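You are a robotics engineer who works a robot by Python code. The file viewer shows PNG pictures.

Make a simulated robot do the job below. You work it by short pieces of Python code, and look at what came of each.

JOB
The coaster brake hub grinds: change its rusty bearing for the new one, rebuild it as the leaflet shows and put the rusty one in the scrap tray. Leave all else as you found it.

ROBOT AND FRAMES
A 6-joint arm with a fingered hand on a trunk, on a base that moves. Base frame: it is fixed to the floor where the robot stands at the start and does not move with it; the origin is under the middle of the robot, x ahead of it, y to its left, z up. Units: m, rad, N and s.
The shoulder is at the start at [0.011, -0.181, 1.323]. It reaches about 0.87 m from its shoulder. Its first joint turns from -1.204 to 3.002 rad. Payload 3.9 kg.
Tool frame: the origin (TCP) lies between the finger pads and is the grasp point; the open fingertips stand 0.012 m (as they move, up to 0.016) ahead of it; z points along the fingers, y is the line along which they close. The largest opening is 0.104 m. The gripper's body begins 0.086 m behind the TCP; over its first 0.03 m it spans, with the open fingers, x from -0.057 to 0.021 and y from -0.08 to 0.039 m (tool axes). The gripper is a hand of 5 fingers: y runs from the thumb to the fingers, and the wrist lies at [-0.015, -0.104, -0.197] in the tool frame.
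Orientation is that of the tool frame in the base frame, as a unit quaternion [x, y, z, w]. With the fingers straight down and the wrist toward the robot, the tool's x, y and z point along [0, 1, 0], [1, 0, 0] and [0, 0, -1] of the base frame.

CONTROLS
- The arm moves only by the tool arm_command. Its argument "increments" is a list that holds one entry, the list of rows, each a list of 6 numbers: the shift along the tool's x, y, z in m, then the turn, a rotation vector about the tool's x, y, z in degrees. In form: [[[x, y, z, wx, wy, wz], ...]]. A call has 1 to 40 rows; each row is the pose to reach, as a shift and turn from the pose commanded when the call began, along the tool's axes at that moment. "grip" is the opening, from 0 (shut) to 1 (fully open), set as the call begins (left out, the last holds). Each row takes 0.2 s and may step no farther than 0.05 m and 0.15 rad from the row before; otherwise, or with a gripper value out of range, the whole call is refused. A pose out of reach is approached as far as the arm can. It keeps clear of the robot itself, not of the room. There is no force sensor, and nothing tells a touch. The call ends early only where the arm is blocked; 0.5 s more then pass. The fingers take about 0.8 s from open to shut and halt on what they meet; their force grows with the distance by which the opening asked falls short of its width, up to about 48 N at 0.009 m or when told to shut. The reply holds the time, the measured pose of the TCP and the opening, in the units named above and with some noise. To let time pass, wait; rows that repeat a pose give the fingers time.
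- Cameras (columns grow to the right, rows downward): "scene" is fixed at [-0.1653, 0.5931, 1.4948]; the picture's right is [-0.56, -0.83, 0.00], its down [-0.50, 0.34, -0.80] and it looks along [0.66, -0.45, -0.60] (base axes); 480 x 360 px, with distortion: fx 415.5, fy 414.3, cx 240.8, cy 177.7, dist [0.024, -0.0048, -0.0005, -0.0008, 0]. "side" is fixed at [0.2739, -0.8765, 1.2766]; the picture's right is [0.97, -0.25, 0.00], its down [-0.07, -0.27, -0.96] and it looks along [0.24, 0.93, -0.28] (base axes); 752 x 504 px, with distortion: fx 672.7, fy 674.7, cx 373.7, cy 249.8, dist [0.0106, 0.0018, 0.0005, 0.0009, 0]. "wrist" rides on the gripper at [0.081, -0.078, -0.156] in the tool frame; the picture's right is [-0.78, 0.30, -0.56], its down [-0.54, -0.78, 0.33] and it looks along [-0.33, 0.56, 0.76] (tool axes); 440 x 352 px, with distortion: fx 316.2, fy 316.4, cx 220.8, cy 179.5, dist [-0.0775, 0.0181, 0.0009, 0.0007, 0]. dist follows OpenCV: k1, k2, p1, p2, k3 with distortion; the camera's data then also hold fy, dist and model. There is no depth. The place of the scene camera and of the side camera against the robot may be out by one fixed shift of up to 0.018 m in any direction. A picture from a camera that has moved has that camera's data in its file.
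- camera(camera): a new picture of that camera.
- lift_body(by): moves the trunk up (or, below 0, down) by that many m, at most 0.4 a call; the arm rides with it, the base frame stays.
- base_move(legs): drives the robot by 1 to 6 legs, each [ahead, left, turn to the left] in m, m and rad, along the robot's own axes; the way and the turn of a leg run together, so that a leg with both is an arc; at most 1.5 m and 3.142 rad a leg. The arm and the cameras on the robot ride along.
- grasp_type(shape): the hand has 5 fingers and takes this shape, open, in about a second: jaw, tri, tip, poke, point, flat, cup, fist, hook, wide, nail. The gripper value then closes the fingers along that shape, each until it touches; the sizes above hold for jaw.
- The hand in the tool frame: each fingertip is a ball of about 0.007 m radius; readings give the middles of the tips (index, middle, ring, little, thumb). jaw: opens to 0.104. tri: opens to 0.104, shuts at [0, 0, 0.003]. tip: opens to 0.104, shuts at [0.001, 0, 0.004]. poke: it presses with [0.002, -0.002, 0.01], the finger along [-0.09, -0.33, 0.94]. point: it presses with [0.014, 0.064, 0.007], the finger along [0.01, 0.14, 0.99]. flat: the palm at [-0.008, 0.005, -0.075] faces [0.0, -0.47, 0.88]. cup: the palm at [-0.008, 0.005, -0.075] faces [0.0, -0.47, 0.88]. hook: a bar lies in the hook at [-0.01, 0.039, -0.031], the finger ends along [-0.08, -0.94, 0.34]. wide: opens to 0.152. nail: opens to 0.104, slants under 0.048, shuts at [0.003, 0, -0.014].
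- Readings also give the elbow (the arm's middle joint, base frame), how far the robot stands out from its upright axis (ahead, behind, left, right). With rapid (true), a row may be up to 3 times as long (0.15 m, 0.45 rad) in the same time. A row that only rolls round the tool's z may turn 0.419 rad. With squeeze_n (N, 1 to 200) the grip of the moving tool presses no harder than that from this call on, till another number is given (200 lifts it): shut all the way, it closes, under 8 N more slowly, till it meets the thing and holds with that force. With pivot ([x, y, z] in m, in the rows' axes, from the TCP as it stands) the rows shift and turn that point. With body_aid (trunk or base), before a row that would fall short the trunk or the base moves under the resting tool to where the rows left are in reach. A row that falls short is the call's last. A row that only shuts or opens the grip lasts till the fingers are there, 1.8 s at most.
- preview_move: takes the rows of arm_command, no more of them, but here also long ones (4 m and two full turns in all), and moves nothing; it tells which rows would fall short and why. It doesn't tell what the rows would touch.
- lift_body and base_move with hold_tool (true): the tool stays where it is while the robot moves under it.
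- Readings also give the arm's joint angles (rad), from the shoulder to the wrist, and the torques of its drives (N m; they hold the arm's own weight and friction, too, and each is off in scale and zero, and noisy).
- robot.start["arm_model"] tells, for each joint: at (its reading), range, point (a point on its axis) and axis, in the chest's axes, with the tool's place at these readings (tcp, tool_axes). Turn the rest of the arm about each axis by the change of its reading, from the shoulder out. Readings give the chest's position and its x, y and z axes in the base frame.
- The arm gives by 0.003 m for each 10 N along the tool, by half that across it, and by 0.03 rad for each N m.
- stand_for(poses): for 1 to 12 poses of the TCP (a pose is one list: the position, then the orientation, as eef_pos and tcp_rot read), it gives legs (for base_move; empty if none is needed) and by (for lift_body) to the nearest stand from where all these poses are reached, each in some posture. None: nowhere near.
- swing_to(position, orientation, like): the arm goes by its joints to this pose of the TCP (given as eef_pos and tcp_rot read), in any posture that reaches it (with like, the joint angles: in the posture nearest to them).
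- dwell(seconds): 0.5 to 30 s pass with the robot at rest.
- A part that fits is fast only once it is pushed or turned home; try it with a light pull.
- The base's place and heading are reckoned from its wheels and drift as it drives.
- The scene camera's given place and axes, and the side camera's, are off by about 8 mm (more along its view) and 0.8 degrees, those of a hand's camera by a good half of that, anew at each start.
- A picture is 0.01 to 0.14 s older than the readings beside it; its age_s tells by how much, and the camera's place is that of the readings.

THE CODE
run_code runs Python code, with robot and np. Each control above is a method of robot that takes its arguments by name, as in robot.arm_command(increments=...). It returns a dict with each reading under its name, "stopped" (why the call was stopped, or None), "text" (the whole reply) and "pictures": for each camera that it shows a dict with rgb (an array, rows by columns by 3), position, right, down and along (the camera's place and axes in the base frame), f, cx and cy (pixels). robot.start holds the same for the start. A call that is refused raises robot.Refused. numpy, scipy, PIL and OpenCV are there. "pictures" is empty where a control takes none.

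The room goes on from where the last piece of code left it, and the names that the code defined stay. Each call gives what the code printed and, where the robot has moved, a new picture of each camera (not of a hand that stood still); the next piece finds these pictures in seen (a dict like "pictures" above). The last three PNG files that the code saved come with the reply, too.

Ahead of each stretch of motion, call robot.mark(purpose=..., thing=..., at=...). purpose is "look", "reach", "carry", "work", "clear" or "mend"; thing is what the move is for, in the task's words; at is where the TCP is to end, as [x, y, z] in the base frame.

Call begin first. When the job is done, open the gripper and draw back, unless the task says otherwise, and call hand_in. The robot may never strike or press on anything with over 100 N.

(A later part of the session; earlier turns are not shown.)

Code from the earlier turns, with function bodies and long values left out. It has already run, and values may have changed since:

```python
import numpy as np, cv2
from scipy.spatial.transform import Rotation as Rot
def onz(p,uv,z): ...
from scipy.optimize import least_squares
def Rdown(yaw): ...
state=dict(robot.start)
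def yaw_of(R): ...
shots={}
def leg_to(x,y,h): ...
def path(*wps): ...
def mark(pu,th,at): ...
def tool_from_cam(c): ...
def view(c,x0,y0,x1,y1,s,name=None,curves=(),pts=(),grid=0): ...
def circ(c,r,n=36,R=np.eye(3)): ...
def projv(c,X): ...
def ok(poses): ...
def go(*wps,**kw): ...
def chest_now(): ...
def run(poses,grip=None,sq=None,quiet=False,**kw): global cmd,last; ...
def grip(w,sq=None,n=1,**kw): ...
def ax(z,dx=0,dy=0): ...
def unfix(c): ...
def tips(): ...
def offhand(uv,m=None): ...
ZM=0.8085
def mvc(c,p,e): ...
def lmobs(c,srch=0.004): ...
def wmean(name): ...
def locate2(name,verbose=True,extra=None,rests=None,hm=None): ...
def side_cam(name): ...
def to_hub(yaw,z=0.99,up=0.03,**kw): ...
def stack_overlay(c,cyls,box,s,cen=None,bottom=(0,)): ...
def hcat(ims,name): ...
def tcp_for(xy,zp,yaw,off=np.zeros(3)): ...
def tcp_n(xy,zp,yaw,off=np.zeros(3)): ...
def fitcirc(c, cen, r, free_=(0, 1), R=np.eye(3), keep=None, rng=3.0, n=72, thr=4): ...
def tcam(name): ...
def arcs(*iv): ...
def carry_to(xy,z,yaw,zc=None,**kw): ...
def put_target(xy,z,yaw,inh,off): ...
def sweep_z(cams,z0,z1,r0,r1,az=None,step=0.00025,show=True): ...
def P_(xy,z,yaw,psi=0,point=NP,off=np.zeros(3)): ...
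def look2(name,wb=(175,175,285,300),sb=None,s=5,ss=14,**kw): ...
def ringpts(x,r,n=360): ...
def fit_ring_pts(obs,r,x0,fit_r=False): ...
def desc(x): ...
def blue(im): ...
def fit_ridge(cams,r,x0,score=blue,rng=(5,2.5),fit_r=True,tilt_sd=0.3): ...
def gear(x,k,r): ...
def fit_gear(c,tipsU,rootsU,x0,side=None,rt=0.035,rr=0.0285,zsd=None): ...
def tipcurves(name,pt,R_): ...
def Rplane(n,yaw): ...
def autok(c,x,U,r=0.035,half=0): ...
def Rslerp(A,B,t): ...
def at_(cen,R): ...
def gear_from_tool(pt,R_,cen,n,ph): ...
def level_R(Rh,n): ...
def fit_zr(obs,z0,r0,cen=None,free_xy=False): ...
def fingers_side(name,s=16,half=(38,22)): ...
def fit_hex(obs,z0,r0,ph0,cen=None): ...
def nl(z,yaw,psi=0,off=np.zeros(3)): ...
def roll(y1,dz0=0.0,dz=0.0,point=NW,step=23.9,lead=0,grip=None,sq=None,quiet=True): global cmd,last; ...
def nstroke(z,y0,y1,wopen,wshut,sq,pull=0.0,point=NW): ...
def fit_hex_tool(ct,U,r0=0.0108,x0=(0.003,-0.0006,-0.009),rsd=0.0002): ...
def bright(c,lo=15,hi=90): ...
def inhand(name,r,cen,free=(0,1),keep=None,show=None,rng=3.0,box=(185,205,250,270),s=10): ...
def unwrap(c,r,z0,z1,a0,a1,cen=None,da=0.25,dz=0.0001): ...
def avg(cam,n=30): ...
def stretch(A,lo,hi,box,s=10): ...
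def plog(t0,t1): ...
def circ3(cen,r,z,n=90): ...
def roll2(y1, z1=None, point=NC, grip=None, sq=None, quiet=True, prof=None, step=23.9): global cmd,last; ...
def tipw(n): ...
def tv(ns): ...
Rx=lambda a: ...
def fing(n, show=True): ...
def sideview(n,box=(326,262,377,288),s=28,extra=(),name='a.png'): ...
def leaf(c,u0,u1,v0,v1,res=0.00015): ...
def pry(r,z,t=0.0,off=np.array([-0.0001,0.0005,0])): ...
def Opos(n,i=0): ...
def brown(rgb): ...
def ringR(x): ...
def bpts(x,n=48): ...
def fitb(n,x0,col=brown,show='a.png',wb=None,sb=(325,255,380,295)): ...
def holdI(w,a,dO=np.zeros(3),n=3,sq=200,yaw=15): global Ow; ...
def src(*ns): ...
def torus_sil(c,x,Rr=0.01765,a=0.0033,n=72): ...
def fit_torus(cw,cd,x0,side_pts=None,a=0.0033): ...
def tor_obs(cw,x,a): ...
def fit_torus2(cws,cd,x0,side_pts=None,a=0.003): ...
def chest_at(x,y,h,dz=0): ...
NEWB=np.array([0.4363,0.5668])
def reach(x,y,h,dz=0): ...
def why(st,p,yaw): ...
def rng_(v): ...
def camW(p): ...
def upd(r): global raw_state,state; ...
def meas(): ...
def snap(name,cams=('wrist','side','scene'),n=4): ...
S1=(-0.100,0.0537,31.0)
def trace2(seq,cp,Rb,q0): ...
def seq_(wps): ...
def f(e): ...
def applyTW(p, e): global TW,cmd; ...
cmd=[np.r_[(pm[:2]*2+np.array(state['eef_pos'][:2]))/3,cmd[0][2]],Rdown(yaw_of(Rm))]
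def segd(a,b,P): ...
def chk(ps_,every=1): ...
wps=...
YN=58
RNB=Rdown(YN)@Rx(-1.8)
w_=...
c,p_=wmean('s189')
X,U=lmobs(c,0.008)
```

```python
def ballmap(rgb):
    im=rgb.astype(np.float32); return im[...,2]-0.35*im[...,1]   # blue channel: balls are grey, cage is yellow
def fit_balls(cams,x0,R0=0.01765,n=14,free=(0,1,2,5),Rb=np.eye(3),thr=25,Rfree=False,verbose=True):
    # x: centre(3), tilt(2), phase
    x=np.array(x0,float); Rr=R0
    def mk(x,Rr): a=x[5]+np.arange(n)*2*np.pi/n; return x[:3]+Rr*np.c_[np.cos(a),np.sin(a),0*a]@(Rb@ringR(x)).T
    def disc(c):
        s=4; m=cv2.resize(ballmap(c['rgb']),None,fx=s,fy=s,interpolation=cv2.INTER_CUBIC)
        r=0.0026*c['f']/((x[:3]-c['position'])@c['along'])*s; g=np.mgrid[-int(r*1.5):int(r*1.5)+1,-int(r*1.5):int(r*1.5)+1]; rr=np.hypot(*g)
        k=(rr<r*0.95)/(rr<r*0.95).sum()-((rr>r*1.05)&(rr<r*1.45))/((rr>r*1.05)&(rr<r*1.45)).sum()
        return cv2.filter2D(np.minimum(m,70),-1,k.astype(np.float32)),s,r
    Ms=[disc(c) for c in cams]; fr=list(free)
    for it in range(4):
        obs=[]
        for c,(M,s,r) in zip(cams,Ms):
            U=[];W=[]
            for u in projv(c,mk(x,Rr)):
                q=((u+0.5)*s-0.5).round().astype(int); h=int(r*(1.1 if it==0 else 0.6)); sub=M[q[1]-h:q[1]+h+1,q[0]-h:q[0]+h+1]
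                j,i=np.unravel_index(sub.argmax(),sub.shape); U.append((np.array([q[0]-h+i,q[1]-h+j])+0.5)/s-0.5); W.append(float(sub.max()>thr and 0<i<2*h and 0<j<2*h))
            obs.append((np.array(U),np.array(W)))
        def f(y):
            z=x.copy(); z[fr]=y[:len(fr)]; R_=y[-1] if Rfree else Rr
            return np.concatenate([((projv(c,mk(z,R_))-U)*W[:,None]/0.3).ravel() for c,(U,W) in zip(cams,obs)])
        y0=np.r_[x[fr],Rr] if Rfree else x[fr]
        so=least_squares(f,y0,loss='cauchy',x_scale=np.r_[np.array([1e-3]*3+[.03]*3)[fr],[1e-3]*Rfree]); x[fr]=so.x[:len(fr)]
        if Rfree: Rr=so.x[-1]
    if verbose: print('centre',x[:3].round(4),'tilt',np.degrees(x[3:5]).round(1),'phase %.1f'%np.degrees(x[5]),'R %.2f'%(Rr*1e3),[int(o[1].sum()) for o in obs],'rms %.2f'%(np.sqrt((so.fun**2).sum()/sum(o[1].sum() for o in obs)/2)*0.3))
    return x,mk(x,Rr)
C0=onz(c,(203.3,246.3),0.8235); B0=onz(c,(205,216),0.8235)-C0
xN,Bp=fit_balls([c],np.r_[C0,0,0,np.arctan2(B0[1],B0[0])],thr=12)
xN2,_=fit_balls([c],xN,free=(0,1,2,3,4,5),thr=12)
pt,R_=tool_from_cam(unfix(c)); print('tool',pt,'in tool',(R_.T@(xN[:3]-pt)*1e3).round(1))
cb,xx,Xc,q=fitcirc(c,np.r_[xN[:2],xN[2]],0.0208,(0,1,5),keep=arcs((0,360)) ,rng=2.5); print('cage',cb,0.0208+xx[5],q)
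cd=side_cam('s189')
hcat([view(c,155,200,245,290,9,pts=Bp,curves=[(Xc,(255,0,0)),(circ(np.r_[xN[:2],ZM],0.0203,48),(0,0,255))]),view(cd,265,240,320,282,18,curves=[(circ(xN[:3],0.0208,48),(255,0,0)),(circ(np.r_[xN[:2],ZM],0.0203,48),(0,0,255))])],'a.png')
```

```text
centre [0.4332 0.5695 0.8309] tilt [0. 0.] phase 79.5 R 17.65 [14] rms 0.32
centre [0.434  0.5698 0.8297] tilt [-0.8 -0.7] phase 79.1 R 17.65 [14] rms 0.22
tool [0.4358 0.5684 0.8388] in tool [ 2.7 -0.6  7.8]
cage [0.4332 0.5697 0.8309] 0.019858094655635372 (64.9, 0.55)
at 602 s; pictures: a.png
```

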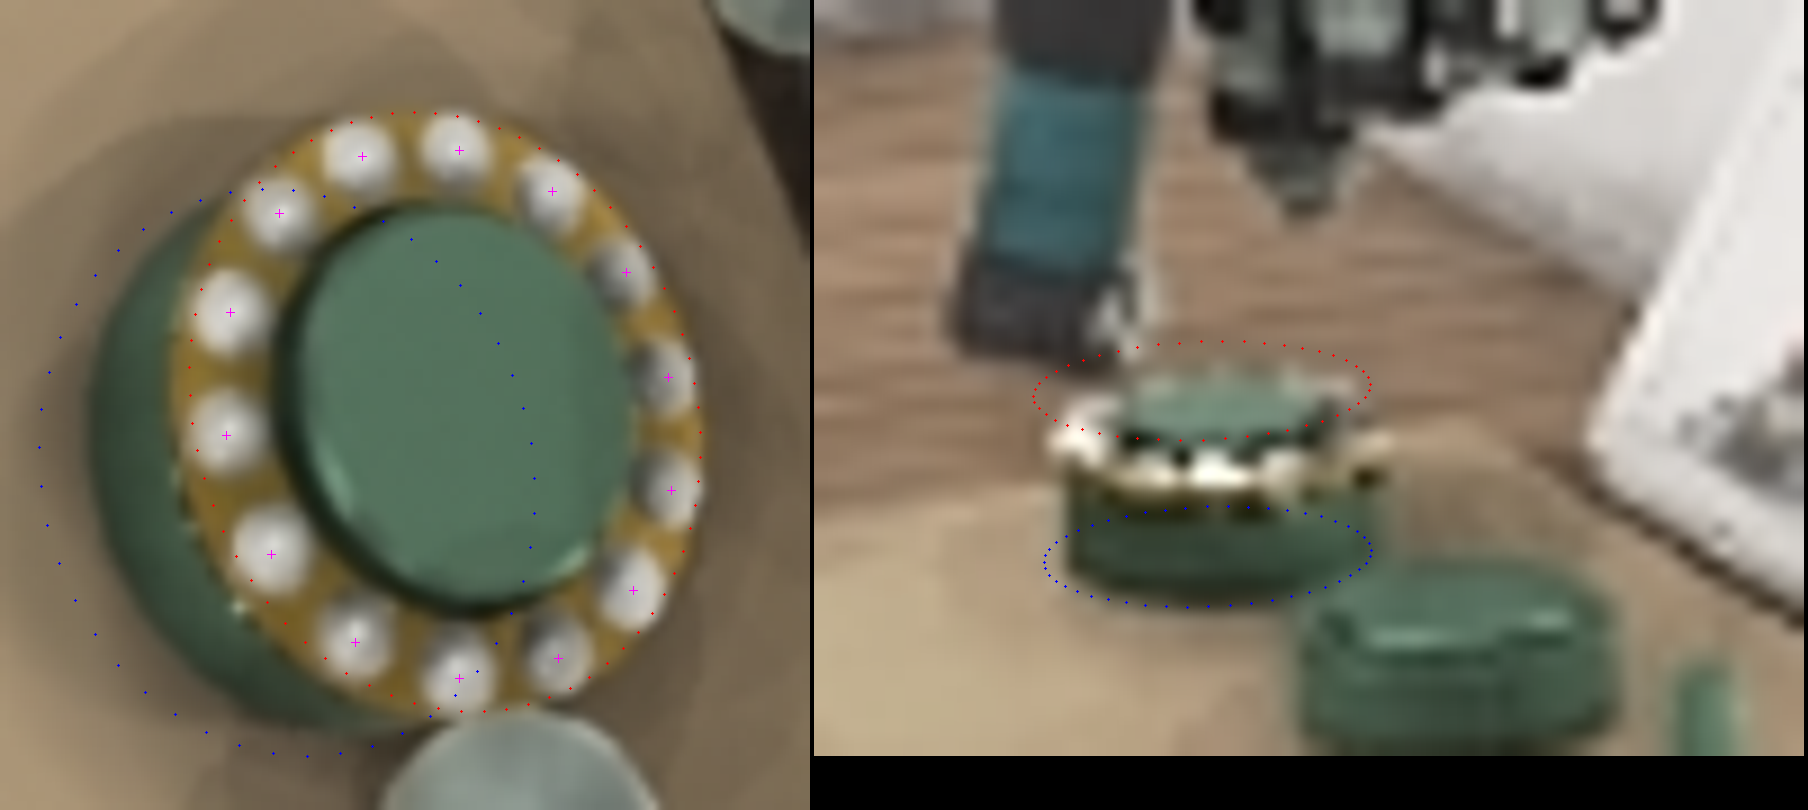

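```python
for z in (0.8225,0.8235,0.8245,0.8255):
    x0=xN.copy(); x0[:3]=onz(c,projv(c,xN[:3]),z)
    x_,Bp=fit_balls([c],x0,R0=0.0183,free=(0,1,5),Rfree=True,thr=12)
    cb,xx,Xc,q=fitcirc(c,x_[:3],0.0208,(0,1,5),rng=2.5)
    cp_,xp,Xp,qp=fitcirc(c,np.r_[x_[:2],ZM],0.0200,(5,),keep=lambda uv,a:(uv[:,0]<190)&(uv[:,1]>225),rng=3)
    print(z,'cage r %.1f'%((0.0208+xx[5])*1e3),'foot r %.1f'%((0.02+xp[5])*1e3),qp,'side',projv(cd,x_[:3]).round(2),'in tool',(R_.T@(x_[:3]-pt)*1e3).round(1))
    if z==0.8235: xN3=x_.copy(); keep_=(Bp,Xc,Xp)
hcat([view(c,155,200,245,290,9,pts=keep_[0],curves=[(keep_[1],(255,0,0)),(keep_[2],(0,0,255))]),view(cd,272,255,304,279,30,grid=2,curves=[(circ(xN3[:3],0.0208,48),(255,0,0)),(circ(np.r_[xN3[:2],ZM],0.020,48),(0,0,255))])],'a.png')
```

```text
centre [0.4389 0.5708 0.8225] tilt [0. 0.] phase 79.6 R 18.58 [14] rms 0.36
0.8225 cage r 20.9 foot r 22.1 (22.6, 0.5) side [288.61 264.41] in tool [-1.4  3.2 16.3]
centre [0.4382 0.5707 0.8235] tilt [0. 0.] phase 79.6 R 18.47 [14] rms 0.36
0.8235 cage r 20.8 foot r 21.5 (23.1, 0.42) side [288.31 264.03] in tool [-0.9  2.7 15.3]
centre [0.4375 0.5705 0.8245] tilt [0. 0.] phase 79.5 R 18.36 [14] rms 0.32
0.8245 cage r 20.7 foot r 20.8 (23.9, 0.26) side [287.99 263.65] in tool [-0.4  2.3 14.3]
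centre [0.4368 0.5704 0.8255] tilt [0. 0.] phase 79.5 R 18.25 [14] rms 0.32
0.8255 cage r 20.5 foot r 20.2 (25.7, 0.26) side [287.69 263.26] in tool [ 0.1  1.8 13.3]
at 602 s; pictures: a.png
```

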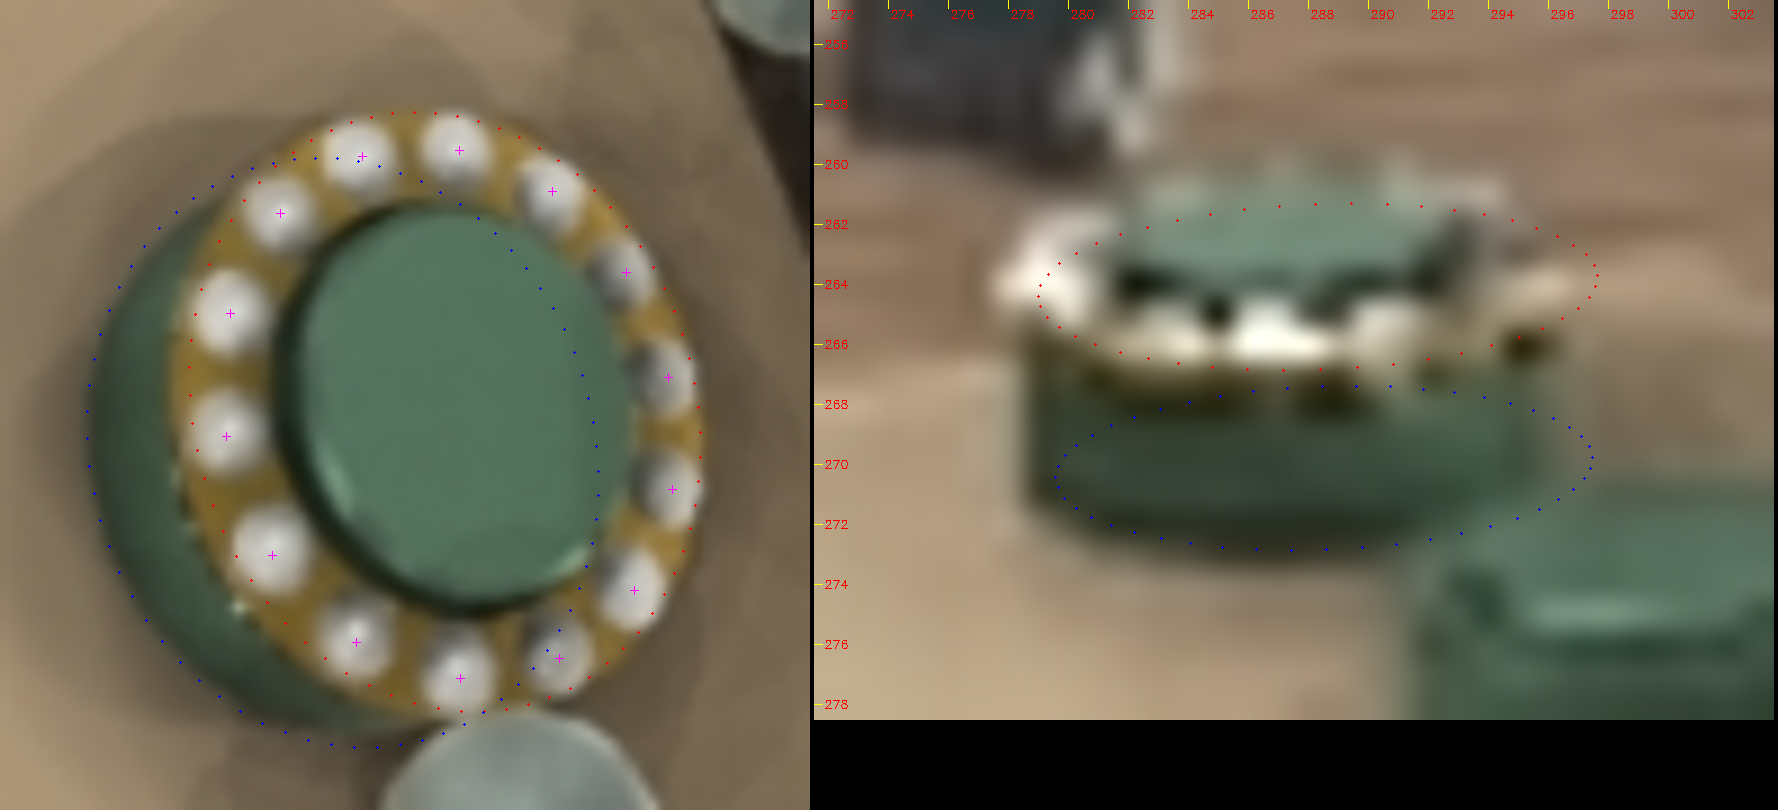

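```python
BN=np.array([0.4368,0.5704,0.8247]); PB=np.array([0.0015,-0.0006,-0.0123])
off=pt-cmd[0]; print(off)
YN=66.5; RNB=Rdown(YN)@Rx(-1.8)
pg=BN-RNB@PB-off
print(ok(path((pg+[0,0,0.012],RNB,0.008),(pg,RNB,0.004))))
go((pg+[0,0,0.0115],RNB,0.007,0.06))
d=snap('s190',n=6); c1,p_=wmean('s190'); pt,R_=tool_from_cam(unfix(c1)); print(pt,pt-cmd[0])
for z in (0.8245,0.8255,0.8265):
    x0=xN.copy(); x0[:3]=onz(c,projv(c,xN[:3]),z)
    x_,Bp=fit_balls([c1],x0,R0=0.0183,free=(0,1,5),Rfree=True,thr=12)
    print(z,'in tool',(R_.T@(x_[:3]-pt)*1e3).round(1))
x_,Bp=fit_balls([c,c1],x_,R0=0.0183,free=(0,1,2,5),Rfree=True,thr=12)
hcat([view(c1,165,185,265,295,8,pts=Bp),view(side_cam('s190'),265,240,320,282,18)],'a.png'); tips()
```

```text
[-0.0015  0.0026 -0.0012]
True
t603.5 [0.4392 0.5696 0.8231] yaw 66.5 err [-0.8  1.6 -2.1] [0.23 0.21 0.01] w47.7 I [  0.5  30.5 -13.9] T [  0.7 -32.3 -14.4] 
[0.4396 0.5693 0.8236] [-0.0005  0.0012 -0.0016]
centre [0.4374 0.5696 0.8245] tilt [0. 0.] phase 79.6 R 18.23 [14] rms 0.35
0.8245 in tool [ 2.1 -0.6 -0.9]
centre [0.4367 0.5693 0.8255] tilt [0. 0.] phase 79.6 R 18.11 [14] rms 0.35
0.8255 in tool [ 2.7 -1.1 -1.9]
centre [0.436  0.5691 0.8265] tilt [0. 0.] phase 79.6 R 17.99 [14] rms 0.35
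0.8265 in tool [ 3.2 -1.5 -2.9]
centre [0.4429 0.5718 0.8163] tilt [0. 0.] phase 79.6 R 19.25 [14, 14] rms 0.34
tips [[0.5, 30.5, -13.9], [-8.9, -4.6, -47.4], [0.7, -32.3, -14.4]] tau [22.27, -1.67, -0.09, 5.97, -0.55, 1.07, 0.01]
at 603 s; pictures: scene, wrist, side, a.png
```

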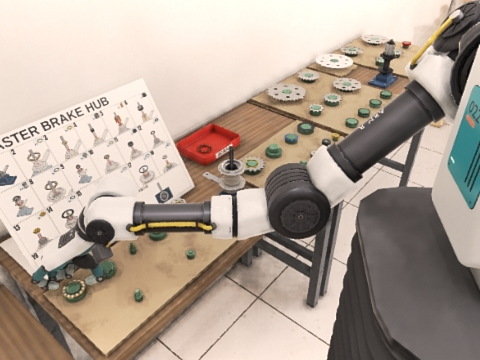

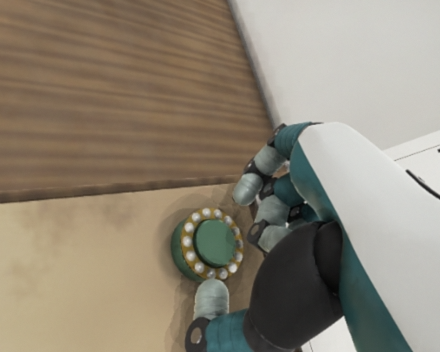

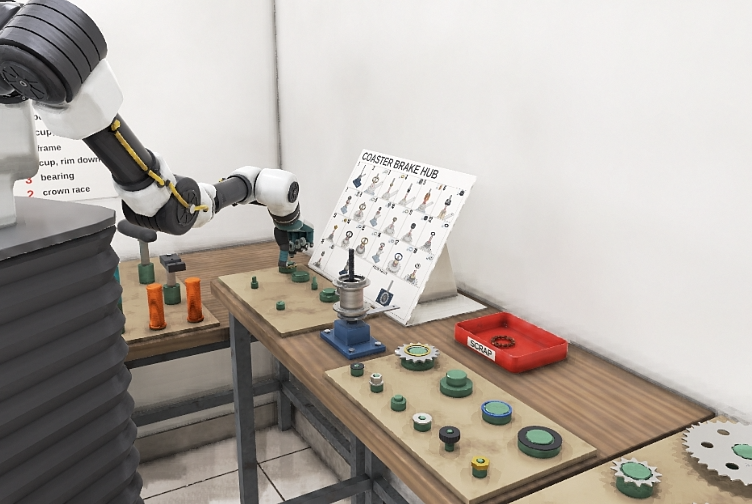

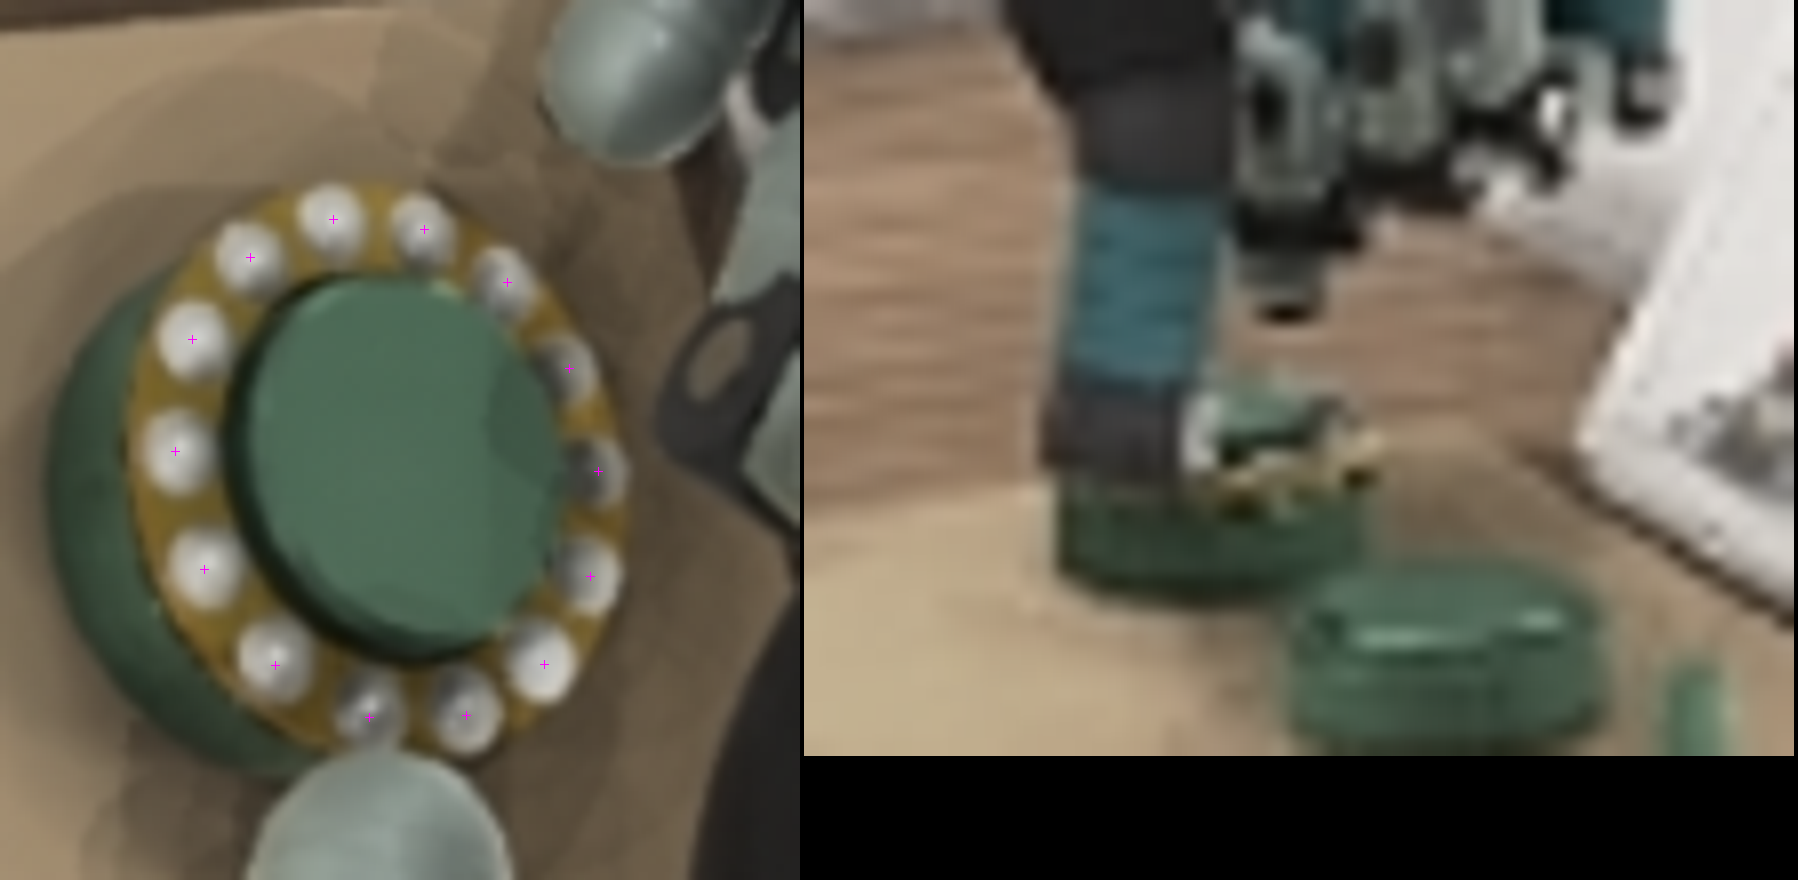

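```python
dl=RNB@np.array([0.0008,-0.0002,0.0117]); p0=cmd[0].copy()
run([(p0+dl*f,RNB) for f in (0.45,0.8,1.0)])
def bin_(name,x0,R0=0.01818,free=(0,1,2,3,4,5),show=True,thr=12):
    ct=tcam(name); x_,Bp=fit_balls([ct],x0,R0=R0,free=free,thr=thr,verbose=False)
    print(name,'bearing in tool',(x_[:3]*1e3).round(1),'tilt',np.degrees(x_[3:5]).round(1),'phase %.1f'%np.degrees(x_[5]))
    if show: view(ct,165,175,275,295,8,'a.png',pts=Bp)
    return x_
d=snap('s191',('wrist','side'),n=4)
xT=bin_('s191',np.r_[0.0015,-0.0006,-0.013,np.radians(1.8),0,np.radians(90-13)])
print(state['gripper_width'])
```

```text
t604.3 [0.4392 0.5699 0.8129] yaw 66.4 err [-0.2  1.4 -0.5] [ 0.19  0.07 -0.11] w47.7 I [  0.5  30.5 -13.9] T [  0.7 -32.3 -14.4] 
s191 bearing in tool [  1.9  -0.2 -12.2] tilt [ 1.9 -0.4] phase 76.6
0.0477
at 604 s; pictures: scene, wrist, side, a.png
```

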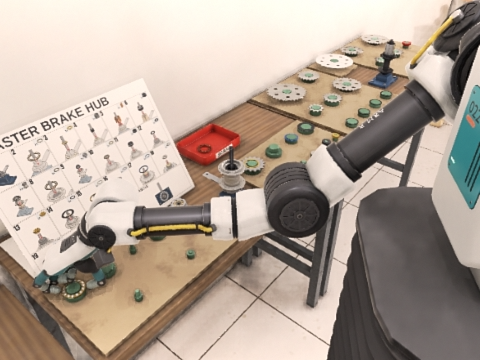

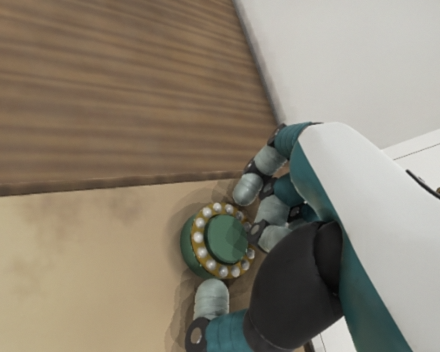

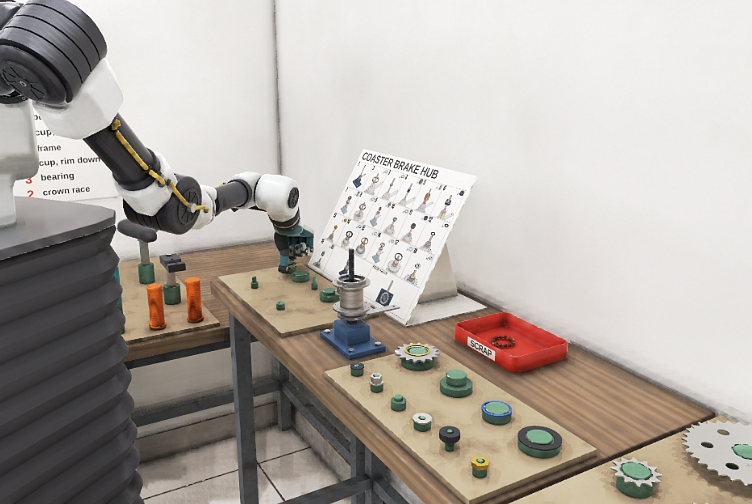

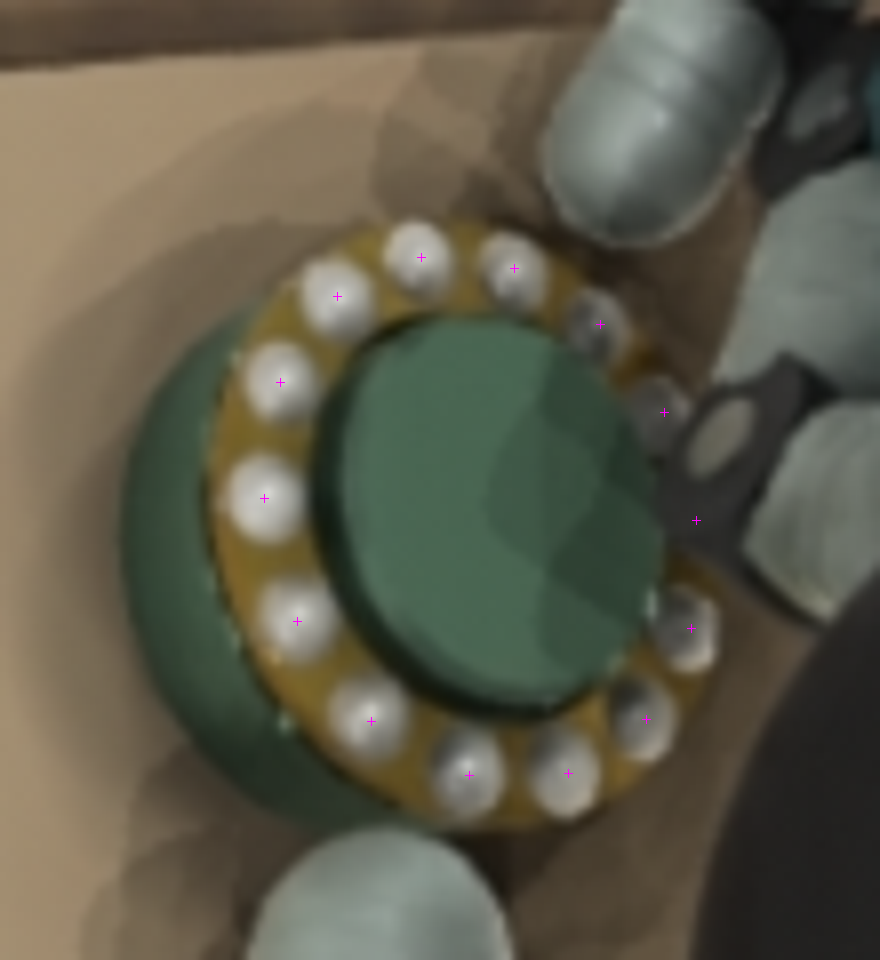

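```python
run([(cmd[0]+RNB@np.array([0.0003,0.0004,0.0011]),RNB)],quiet=True)
grip(0.028,5)
d=snap('s192',('wrist','side'),n=3); xT=bin_('s192',xT,show=False)
p0=cmd[0].copy()
mark('carry','new bearing',ax(0.914))
run([(p0+[0,0,z],RNB) for z in (0.003,0.008,0.016,0.026)])
d=snap('s193',('wrist','side'),n=3); xT=bin_('s193',xT); tips()
```

```text
t605.9 [0.4382 0.5703 0.8114] yaw 66.4 err [-1.1  1.2 -1. ] [ 0.25  0.14 -0.09] w37.5 I [  1.8  25.3 -14.8] T [  1.1 -26.9 -15.3] 
s192 bearing in tool [  1.6  -1.1 -14.9] tilt [3.7 0.2] phase 78.5
t607.2 [0.438  0.5692 0.8378] yaw 66.5 err [-1.3  0.2 -0.5] [ 0.22  0.13 -0.02] w36.5 I [  0.5  26.3 -14.2] T [  2.3 -26.7 -15. ] 
s193 bearing in tool [ -0.3   1.1 -10.1] tilt [ 4.  -0.5] phase 79.8
tips [[0.5, 26.3, -14.2], [-8.1, -3.1, -56.8], [2.3, -26.7, -15.0]] tau [22.25, -2.56, -0.13, 6.07, -0.71, 1.06, 0.06]
at 607 s; pictures: scene, wrist, side, a.png
```

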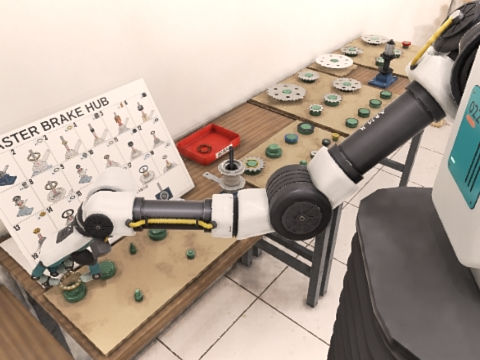

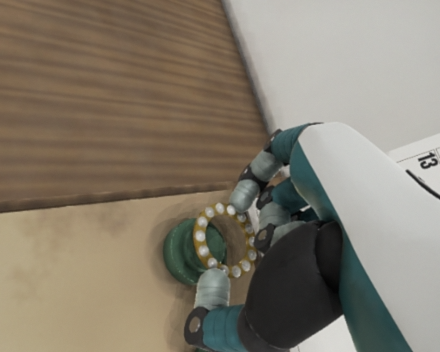

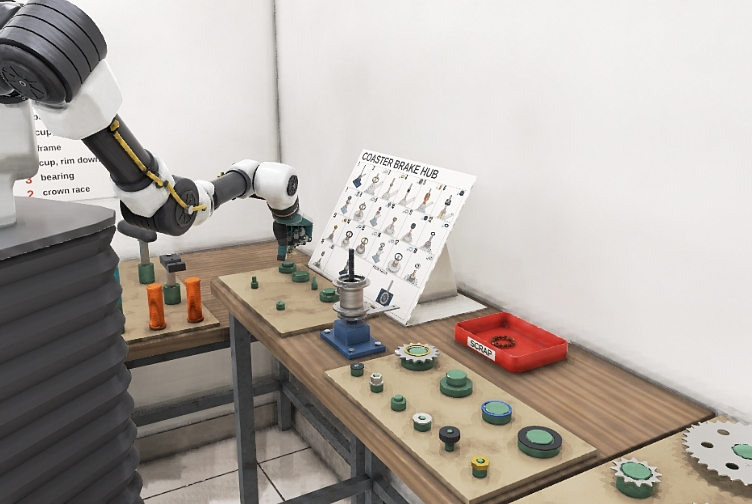

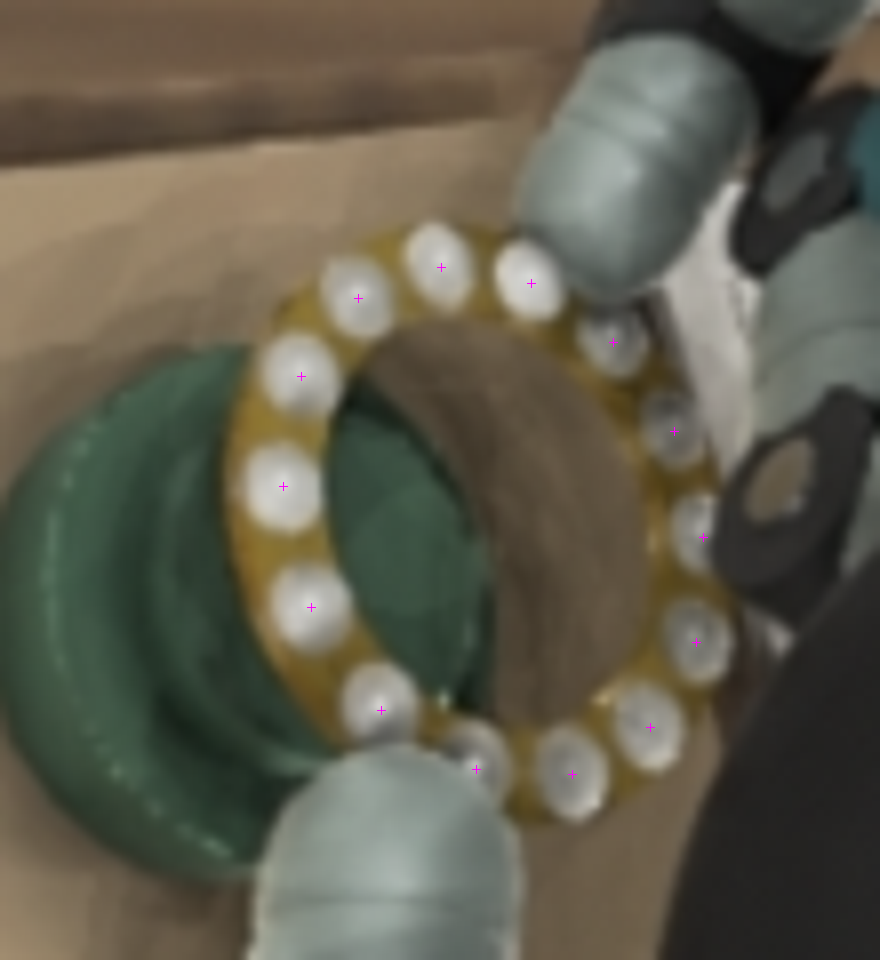

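```python
def bin2(name,x0,ymid=None,show=False):
    ft=np.array(shots[name]['state']['fingertips']); x0=np.array(x0); 
    x_=bin_(name,x0,show=show); ct=tcam(name); v=x_[:3]-ct['position']; ym=(ft[0,1]+ft[4,1])/2 if ymid is None else ymid
    q=x_[:3]+v*(ym-x_[1])/v[1]; print('   with y at pads',(q*1e3).round(1),'px',projv(ct,x_[:3]).round(2)); return x_,q
for n_ in ('s191','s192','s193'): bin2(n_,xT,-0.0005)
bx,by,bh=state['robot x, y, heading']; dh=bh-np.radians(S1[2])
Rz=Rot.from_euler('z',dh).as_matrix(); pre=np.r_[bx,by,0]+Rz@(ax(0.995,0.0,0.004)-np.r_[S1[:2],0]); Rpre=Rdown(22+np.degrees(dh))@Rx(-1.8)
print(pre,np.degrees(dh))
w_=[(cmd[0]+[0.002,-0.015,0.03],Rdown(64)@Rx(-1.8),0.02),(cmd[0]*0.45+pre*0.55+[0,0,0.02],Rdown(54)@Rx(-1.8),0.035),(pre,Rpre,0.03)]
cN,RN=chest_now(); qn=np.array(state['joint angles']); chk(path(*w_)); print(ok(path(*w_)))
```

```text
s191 bearing in tool [  2.6  -1.  -13.6] tilt [2.5 0.2] phase 76.9
   with y at pads [  2.   -0.5 -12.6] px [226.17 238.5 ]
s192 bearing in tool [  0.7  -0.1 -13.1] tilt [ 5.4 -1.6] phase 80.0
   with y at pads [  1.1  -0.5 -13.9] px [228.8  238.84]
s193 bearing in tool [-0.6  1.2 -9.8] tilt [ 3.9 -0.2] phase 79.7
   with y at pads [  1.3  -0.5 -13.1] px [227.75 238.97]
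[0.4672 0.428  0.995 ] 18.88654150160922
[0.44  0.562 0.853] 65 en 0.0000 sv 0.101 body 0.060 dq 0.09 axle 0.274
[0.441 0.554 0.868] 64 en 0.0000 sv 0.110 body 0.054 dq 0.08 axle 0.274
[0.446 0.533 0.894] 61 en 0.0000 sv 0.126 body 0.044 dq 0.15 axle 0.270
[0.45  0.512 0.919] 57 en 0.0000 sv 0.138 body 0.039 dq 0.13 axle 0.267
[0.455 0.491 0.945] 54 en 0.0000 sv 0.146 body 0.037 dq 0.11 axle 0.265
[0.459 0.47  0.961] 50 en 0.0000 sv 0.143 body 0.034 dq 0.09 axle 0.263
[0.463 0.449 0.978] 45 en 0.0000 sv 0.138 body 0.034 dq 0.08 axle 0.262
[0.467 0.428 0.995] 41 en 0.0000 sv 0.133 body 0.036 dq 0.07 axle 0.257
True
at 607 s; pictures: scene, wrist, side
```

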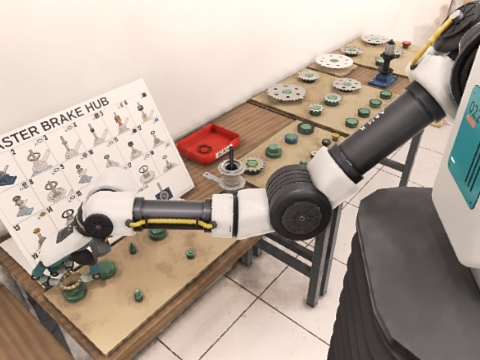

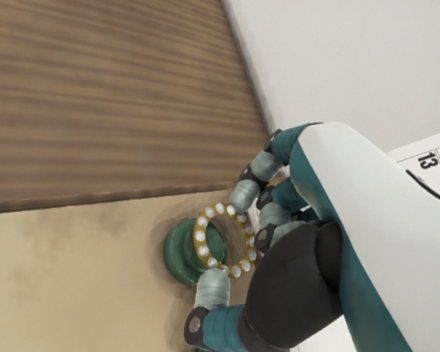

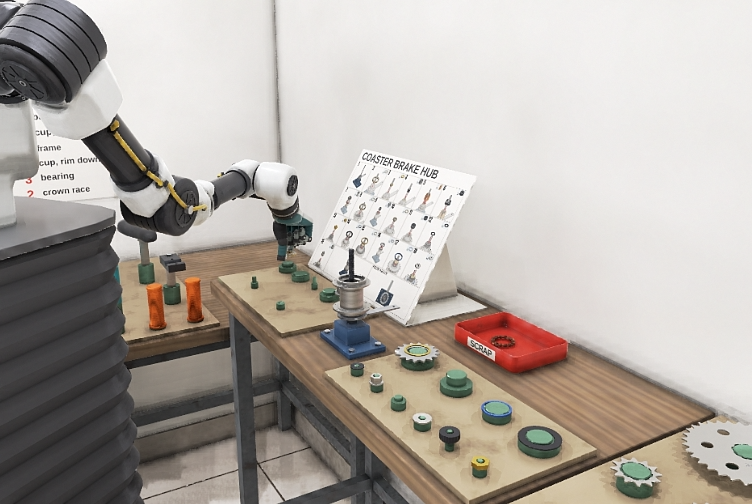

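```python
go(*w_)
d=snap('s194',('wrist','side'),n=3); xT,q=bin2('s194',xT,-0.0005,show=True); tips()
c,p_=wmean('s194'); X,U=lmobs(c,0.008); print(len(X), None if not len(X) else (U-projv(c,X)).mean(0).round(1))
```

```text
t609.3 [0.4683 0.4289 0.9956] yaw 41.1 err [1.1 0.9 0.6] [0.01 0.16 0.23] w36.4 I [  0.5  26.3 -14.2] T [  1.2 -27.  -14.8] 
s194 bearing in tool [-0.8  1.6 -9.6] tilt [ 3.9 -2.3] phase 79.6
   with y at pads [  1.5  -0.5 -13.6] px [228.03 238.6 ]
tips [[0.5, 26.3, -14.2], [-8.1, -3.1, -56.8], [1.2, -27.0, -14.8]] tau [18.22, -1.15, -0.05, 5.49, -0.63, 1.06, 0.0]
2 [ 2.  -2.4]
at 609 s; pictures: scene, wrist, side, a.png
```

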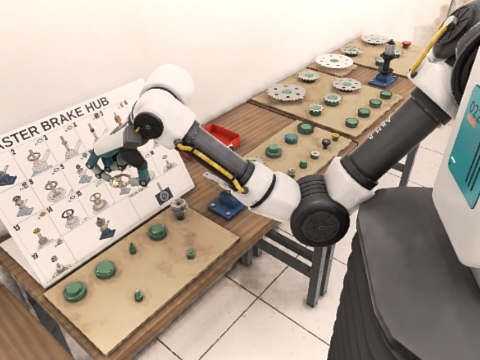

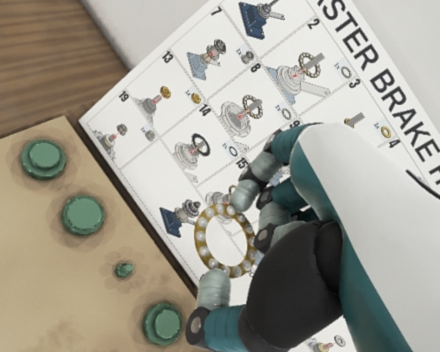

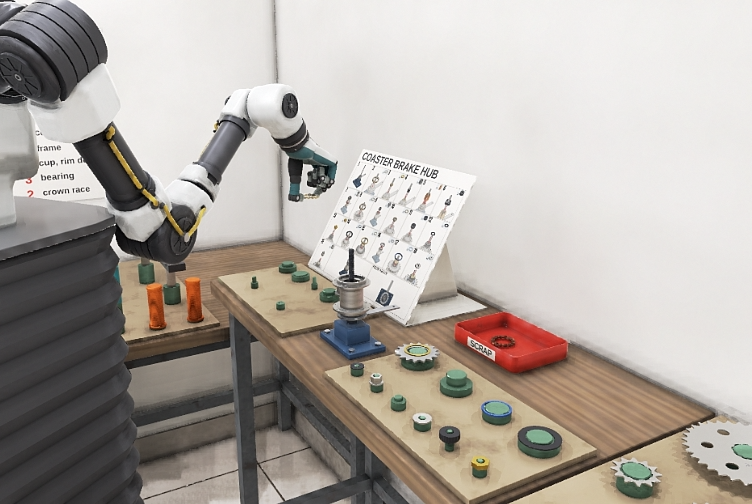

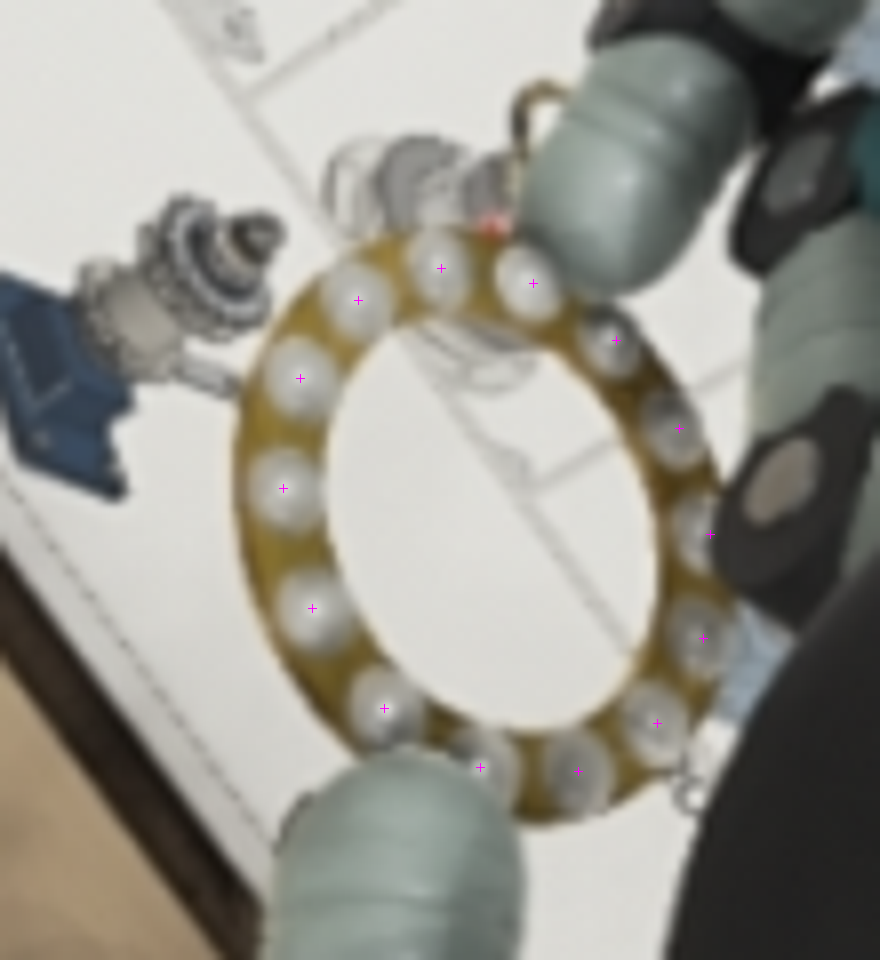

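```python
lg=leg_to(*S1); print(lg)
r=upd(robot.base_move(legs=[lg])); print(r['stopped'],r['time_s'],np.round(r['robot x, y, heading'],4),np.round(r['eef_pos'],4),r['gripper_width'],r['joint angles'])
d=snap('s195',n=5); xT,q=bin2('s195',xT,-0.0005,show=True)
c,p_=wmean('s195'); X,U=lmobs(c,0.014); print(len(X), None if not len(X) else (U-projv(c,X)).round(1))
```

```text
[-0.08502097448034034, -0.027278732741861003, -0.32963233351763477]
None 611.5 [-0.0991  0.046   0.5507] [0.4918 0.1716 0.9946] 0.0354 [0.555, -0.136, 0.0, 1.724, -0.234, -1.592, 0.094]
s195 bearing in tool [-0.1  1.6 -8.4] tilt [10.4 -2.6] phase 81.5
   with y at pads [  2.1  -0.5 -12.4] px [225.83 238.47]
22 [[-1.9 -2.8]
 [-2.  -2.9]
 [-1.9 -2.8]
 [-2.1 -3.1]
 [-1.7 -2.8]
 [-1.9 -2.9]
 [-1.9 -3. ]
 [-1.9 -3. ]
 [-2.1 -3.1]
 [-1.7 -2.8]
 [-1.7 -2.8]
 [-1.9 -3.1]
 [-1.6 -2.9]
 [-1.8 -3. ]
 [-1.8 -3.1]
 [-1.7 -2.9]
 [-1.8 -3.1]
 [-1.3 -3. ]
 [-1.4 -3.1]
 [-1.6 -3.2]
 [-1.5 -2.6]
 [-1.6 -3. ]]
at 611 s; pictures: scene, wrist, side, a.png
```

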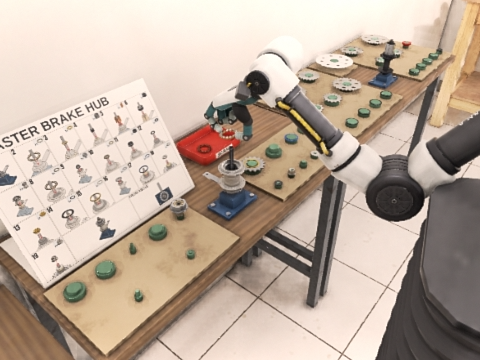

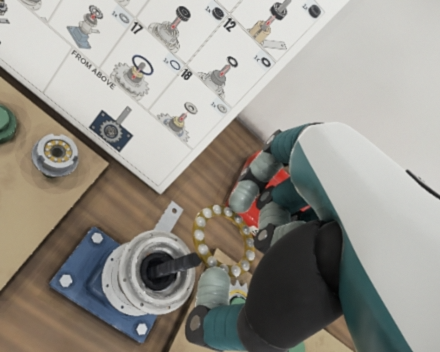

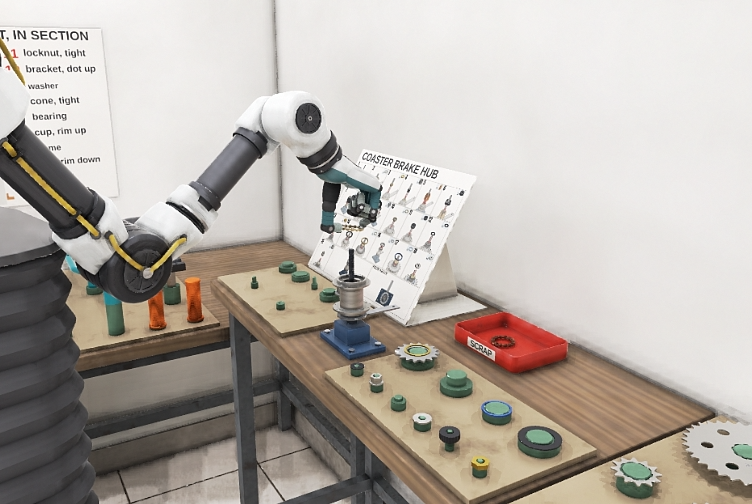

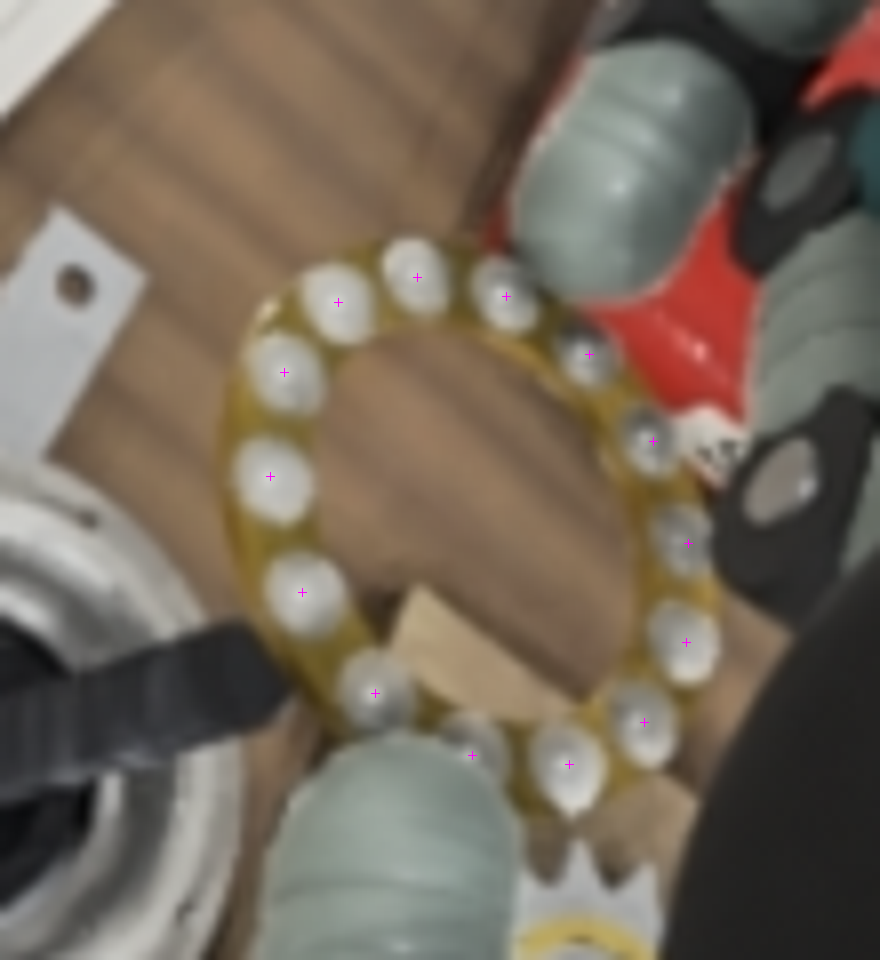

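```python
def f(e): return np.r_[((projv(mvc(c,p_,e),X)-U)/0.25).ravel(),e[2]/0.0005,e[3:5]/0.0015,e[5]/0.02,e[:2]/0.02]
so=least_squares(f,np.zeros(6),x_scale=0.001,loss='cauchy'); e=so.x; sd=np.sqrt(np.diag(np.linalg.inv(so.jac.T@so.jac)))
print((e[:3]*1e3).round(1),np.degrees(e[3:]).round(2),'sd',(sd[:3]*1e3).round(2),np.degrees(sd[3:]).round(2))
applyTW(p_,e)
d=snap('s196',('wrist','side'),n=6); c,pt,R_=locate2('s196'); cm,pm_=wmean('s196')
print(pt,yaw_of(R_),'meas',pm_,state['robot x, y, heading'],np.degrees(state['robot x, y, heading'][2]))
def shell_fit(c,show=None):
    out=[]
    for r,z,kp in ((0.0315,0.9129,None),(0.0252,0.9187,None),(0.022,0.9187,None)):
        cc,x,Xc,q=fitcirc(c,ax(z),r,(0,1),rng=2.5,keep=lambda uv,a:offhand(uv)); out.append(Xc); print('r %.1f'%(r*1e3),((cc-ax(z))[:2]*1e3).round(1),q)
    cc,x,Xc,q=fitcirc(c,ax(0.9695),0.00475,(0,1),rng=2.5); print('axle top',((cc-ax(0.9695))[:2]*1e3).round(1),q); out.append(Xc)
    u=projv(c,ax(0.9187)).round().astype(int)
    return view(bright(c,10,200),u[0]-55,u[1]-55,u[0]+55,min(u[1]+55,352),8,show,curves=[(k,(255,0,0)) for k in out])
a=shell_fit(c)
cur_=[(circ(ax(0.9187),0.0252,72),(255,0,0)),(circ(ax(0.9129),0.0315,72),(255,0,0))]
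hcat([a,view(side_cam('s196'),325,215,385,295,11,curves=cur_)],'a.png')
```

```text
[-1.1 -3.2  0.1] [-0.03 -0.01 -0.23] sd [0.3  0.3  0.28] [0.08 0.08 0.06]
s196 true [0.4909 0.1683 0.9948] yaw 22.32 -cmd [  23.7 -259.7   -0.2] sd [0.25 0.23 0.26] 22 1
[0.4909 0.1683 0.9948] 22.320818379836858 meas [0.491  0.1683 0.9947] [np.float64(-0.10071070193785359), np.float64(0.04519721919309597), np.float64(0.5465846327400663)] 31.316992602713917
r 31.5 [-0.6  0.3] (52.8, 0.7)
r 25.2 [-0.   0.2] (55.0, 0.59)
r 22.0 [-0.1  0.2] (59.8, 0.67)
axle top [-2.5  1.3] (51.8, 0.42)
at 611 s; pictures: a.png
```

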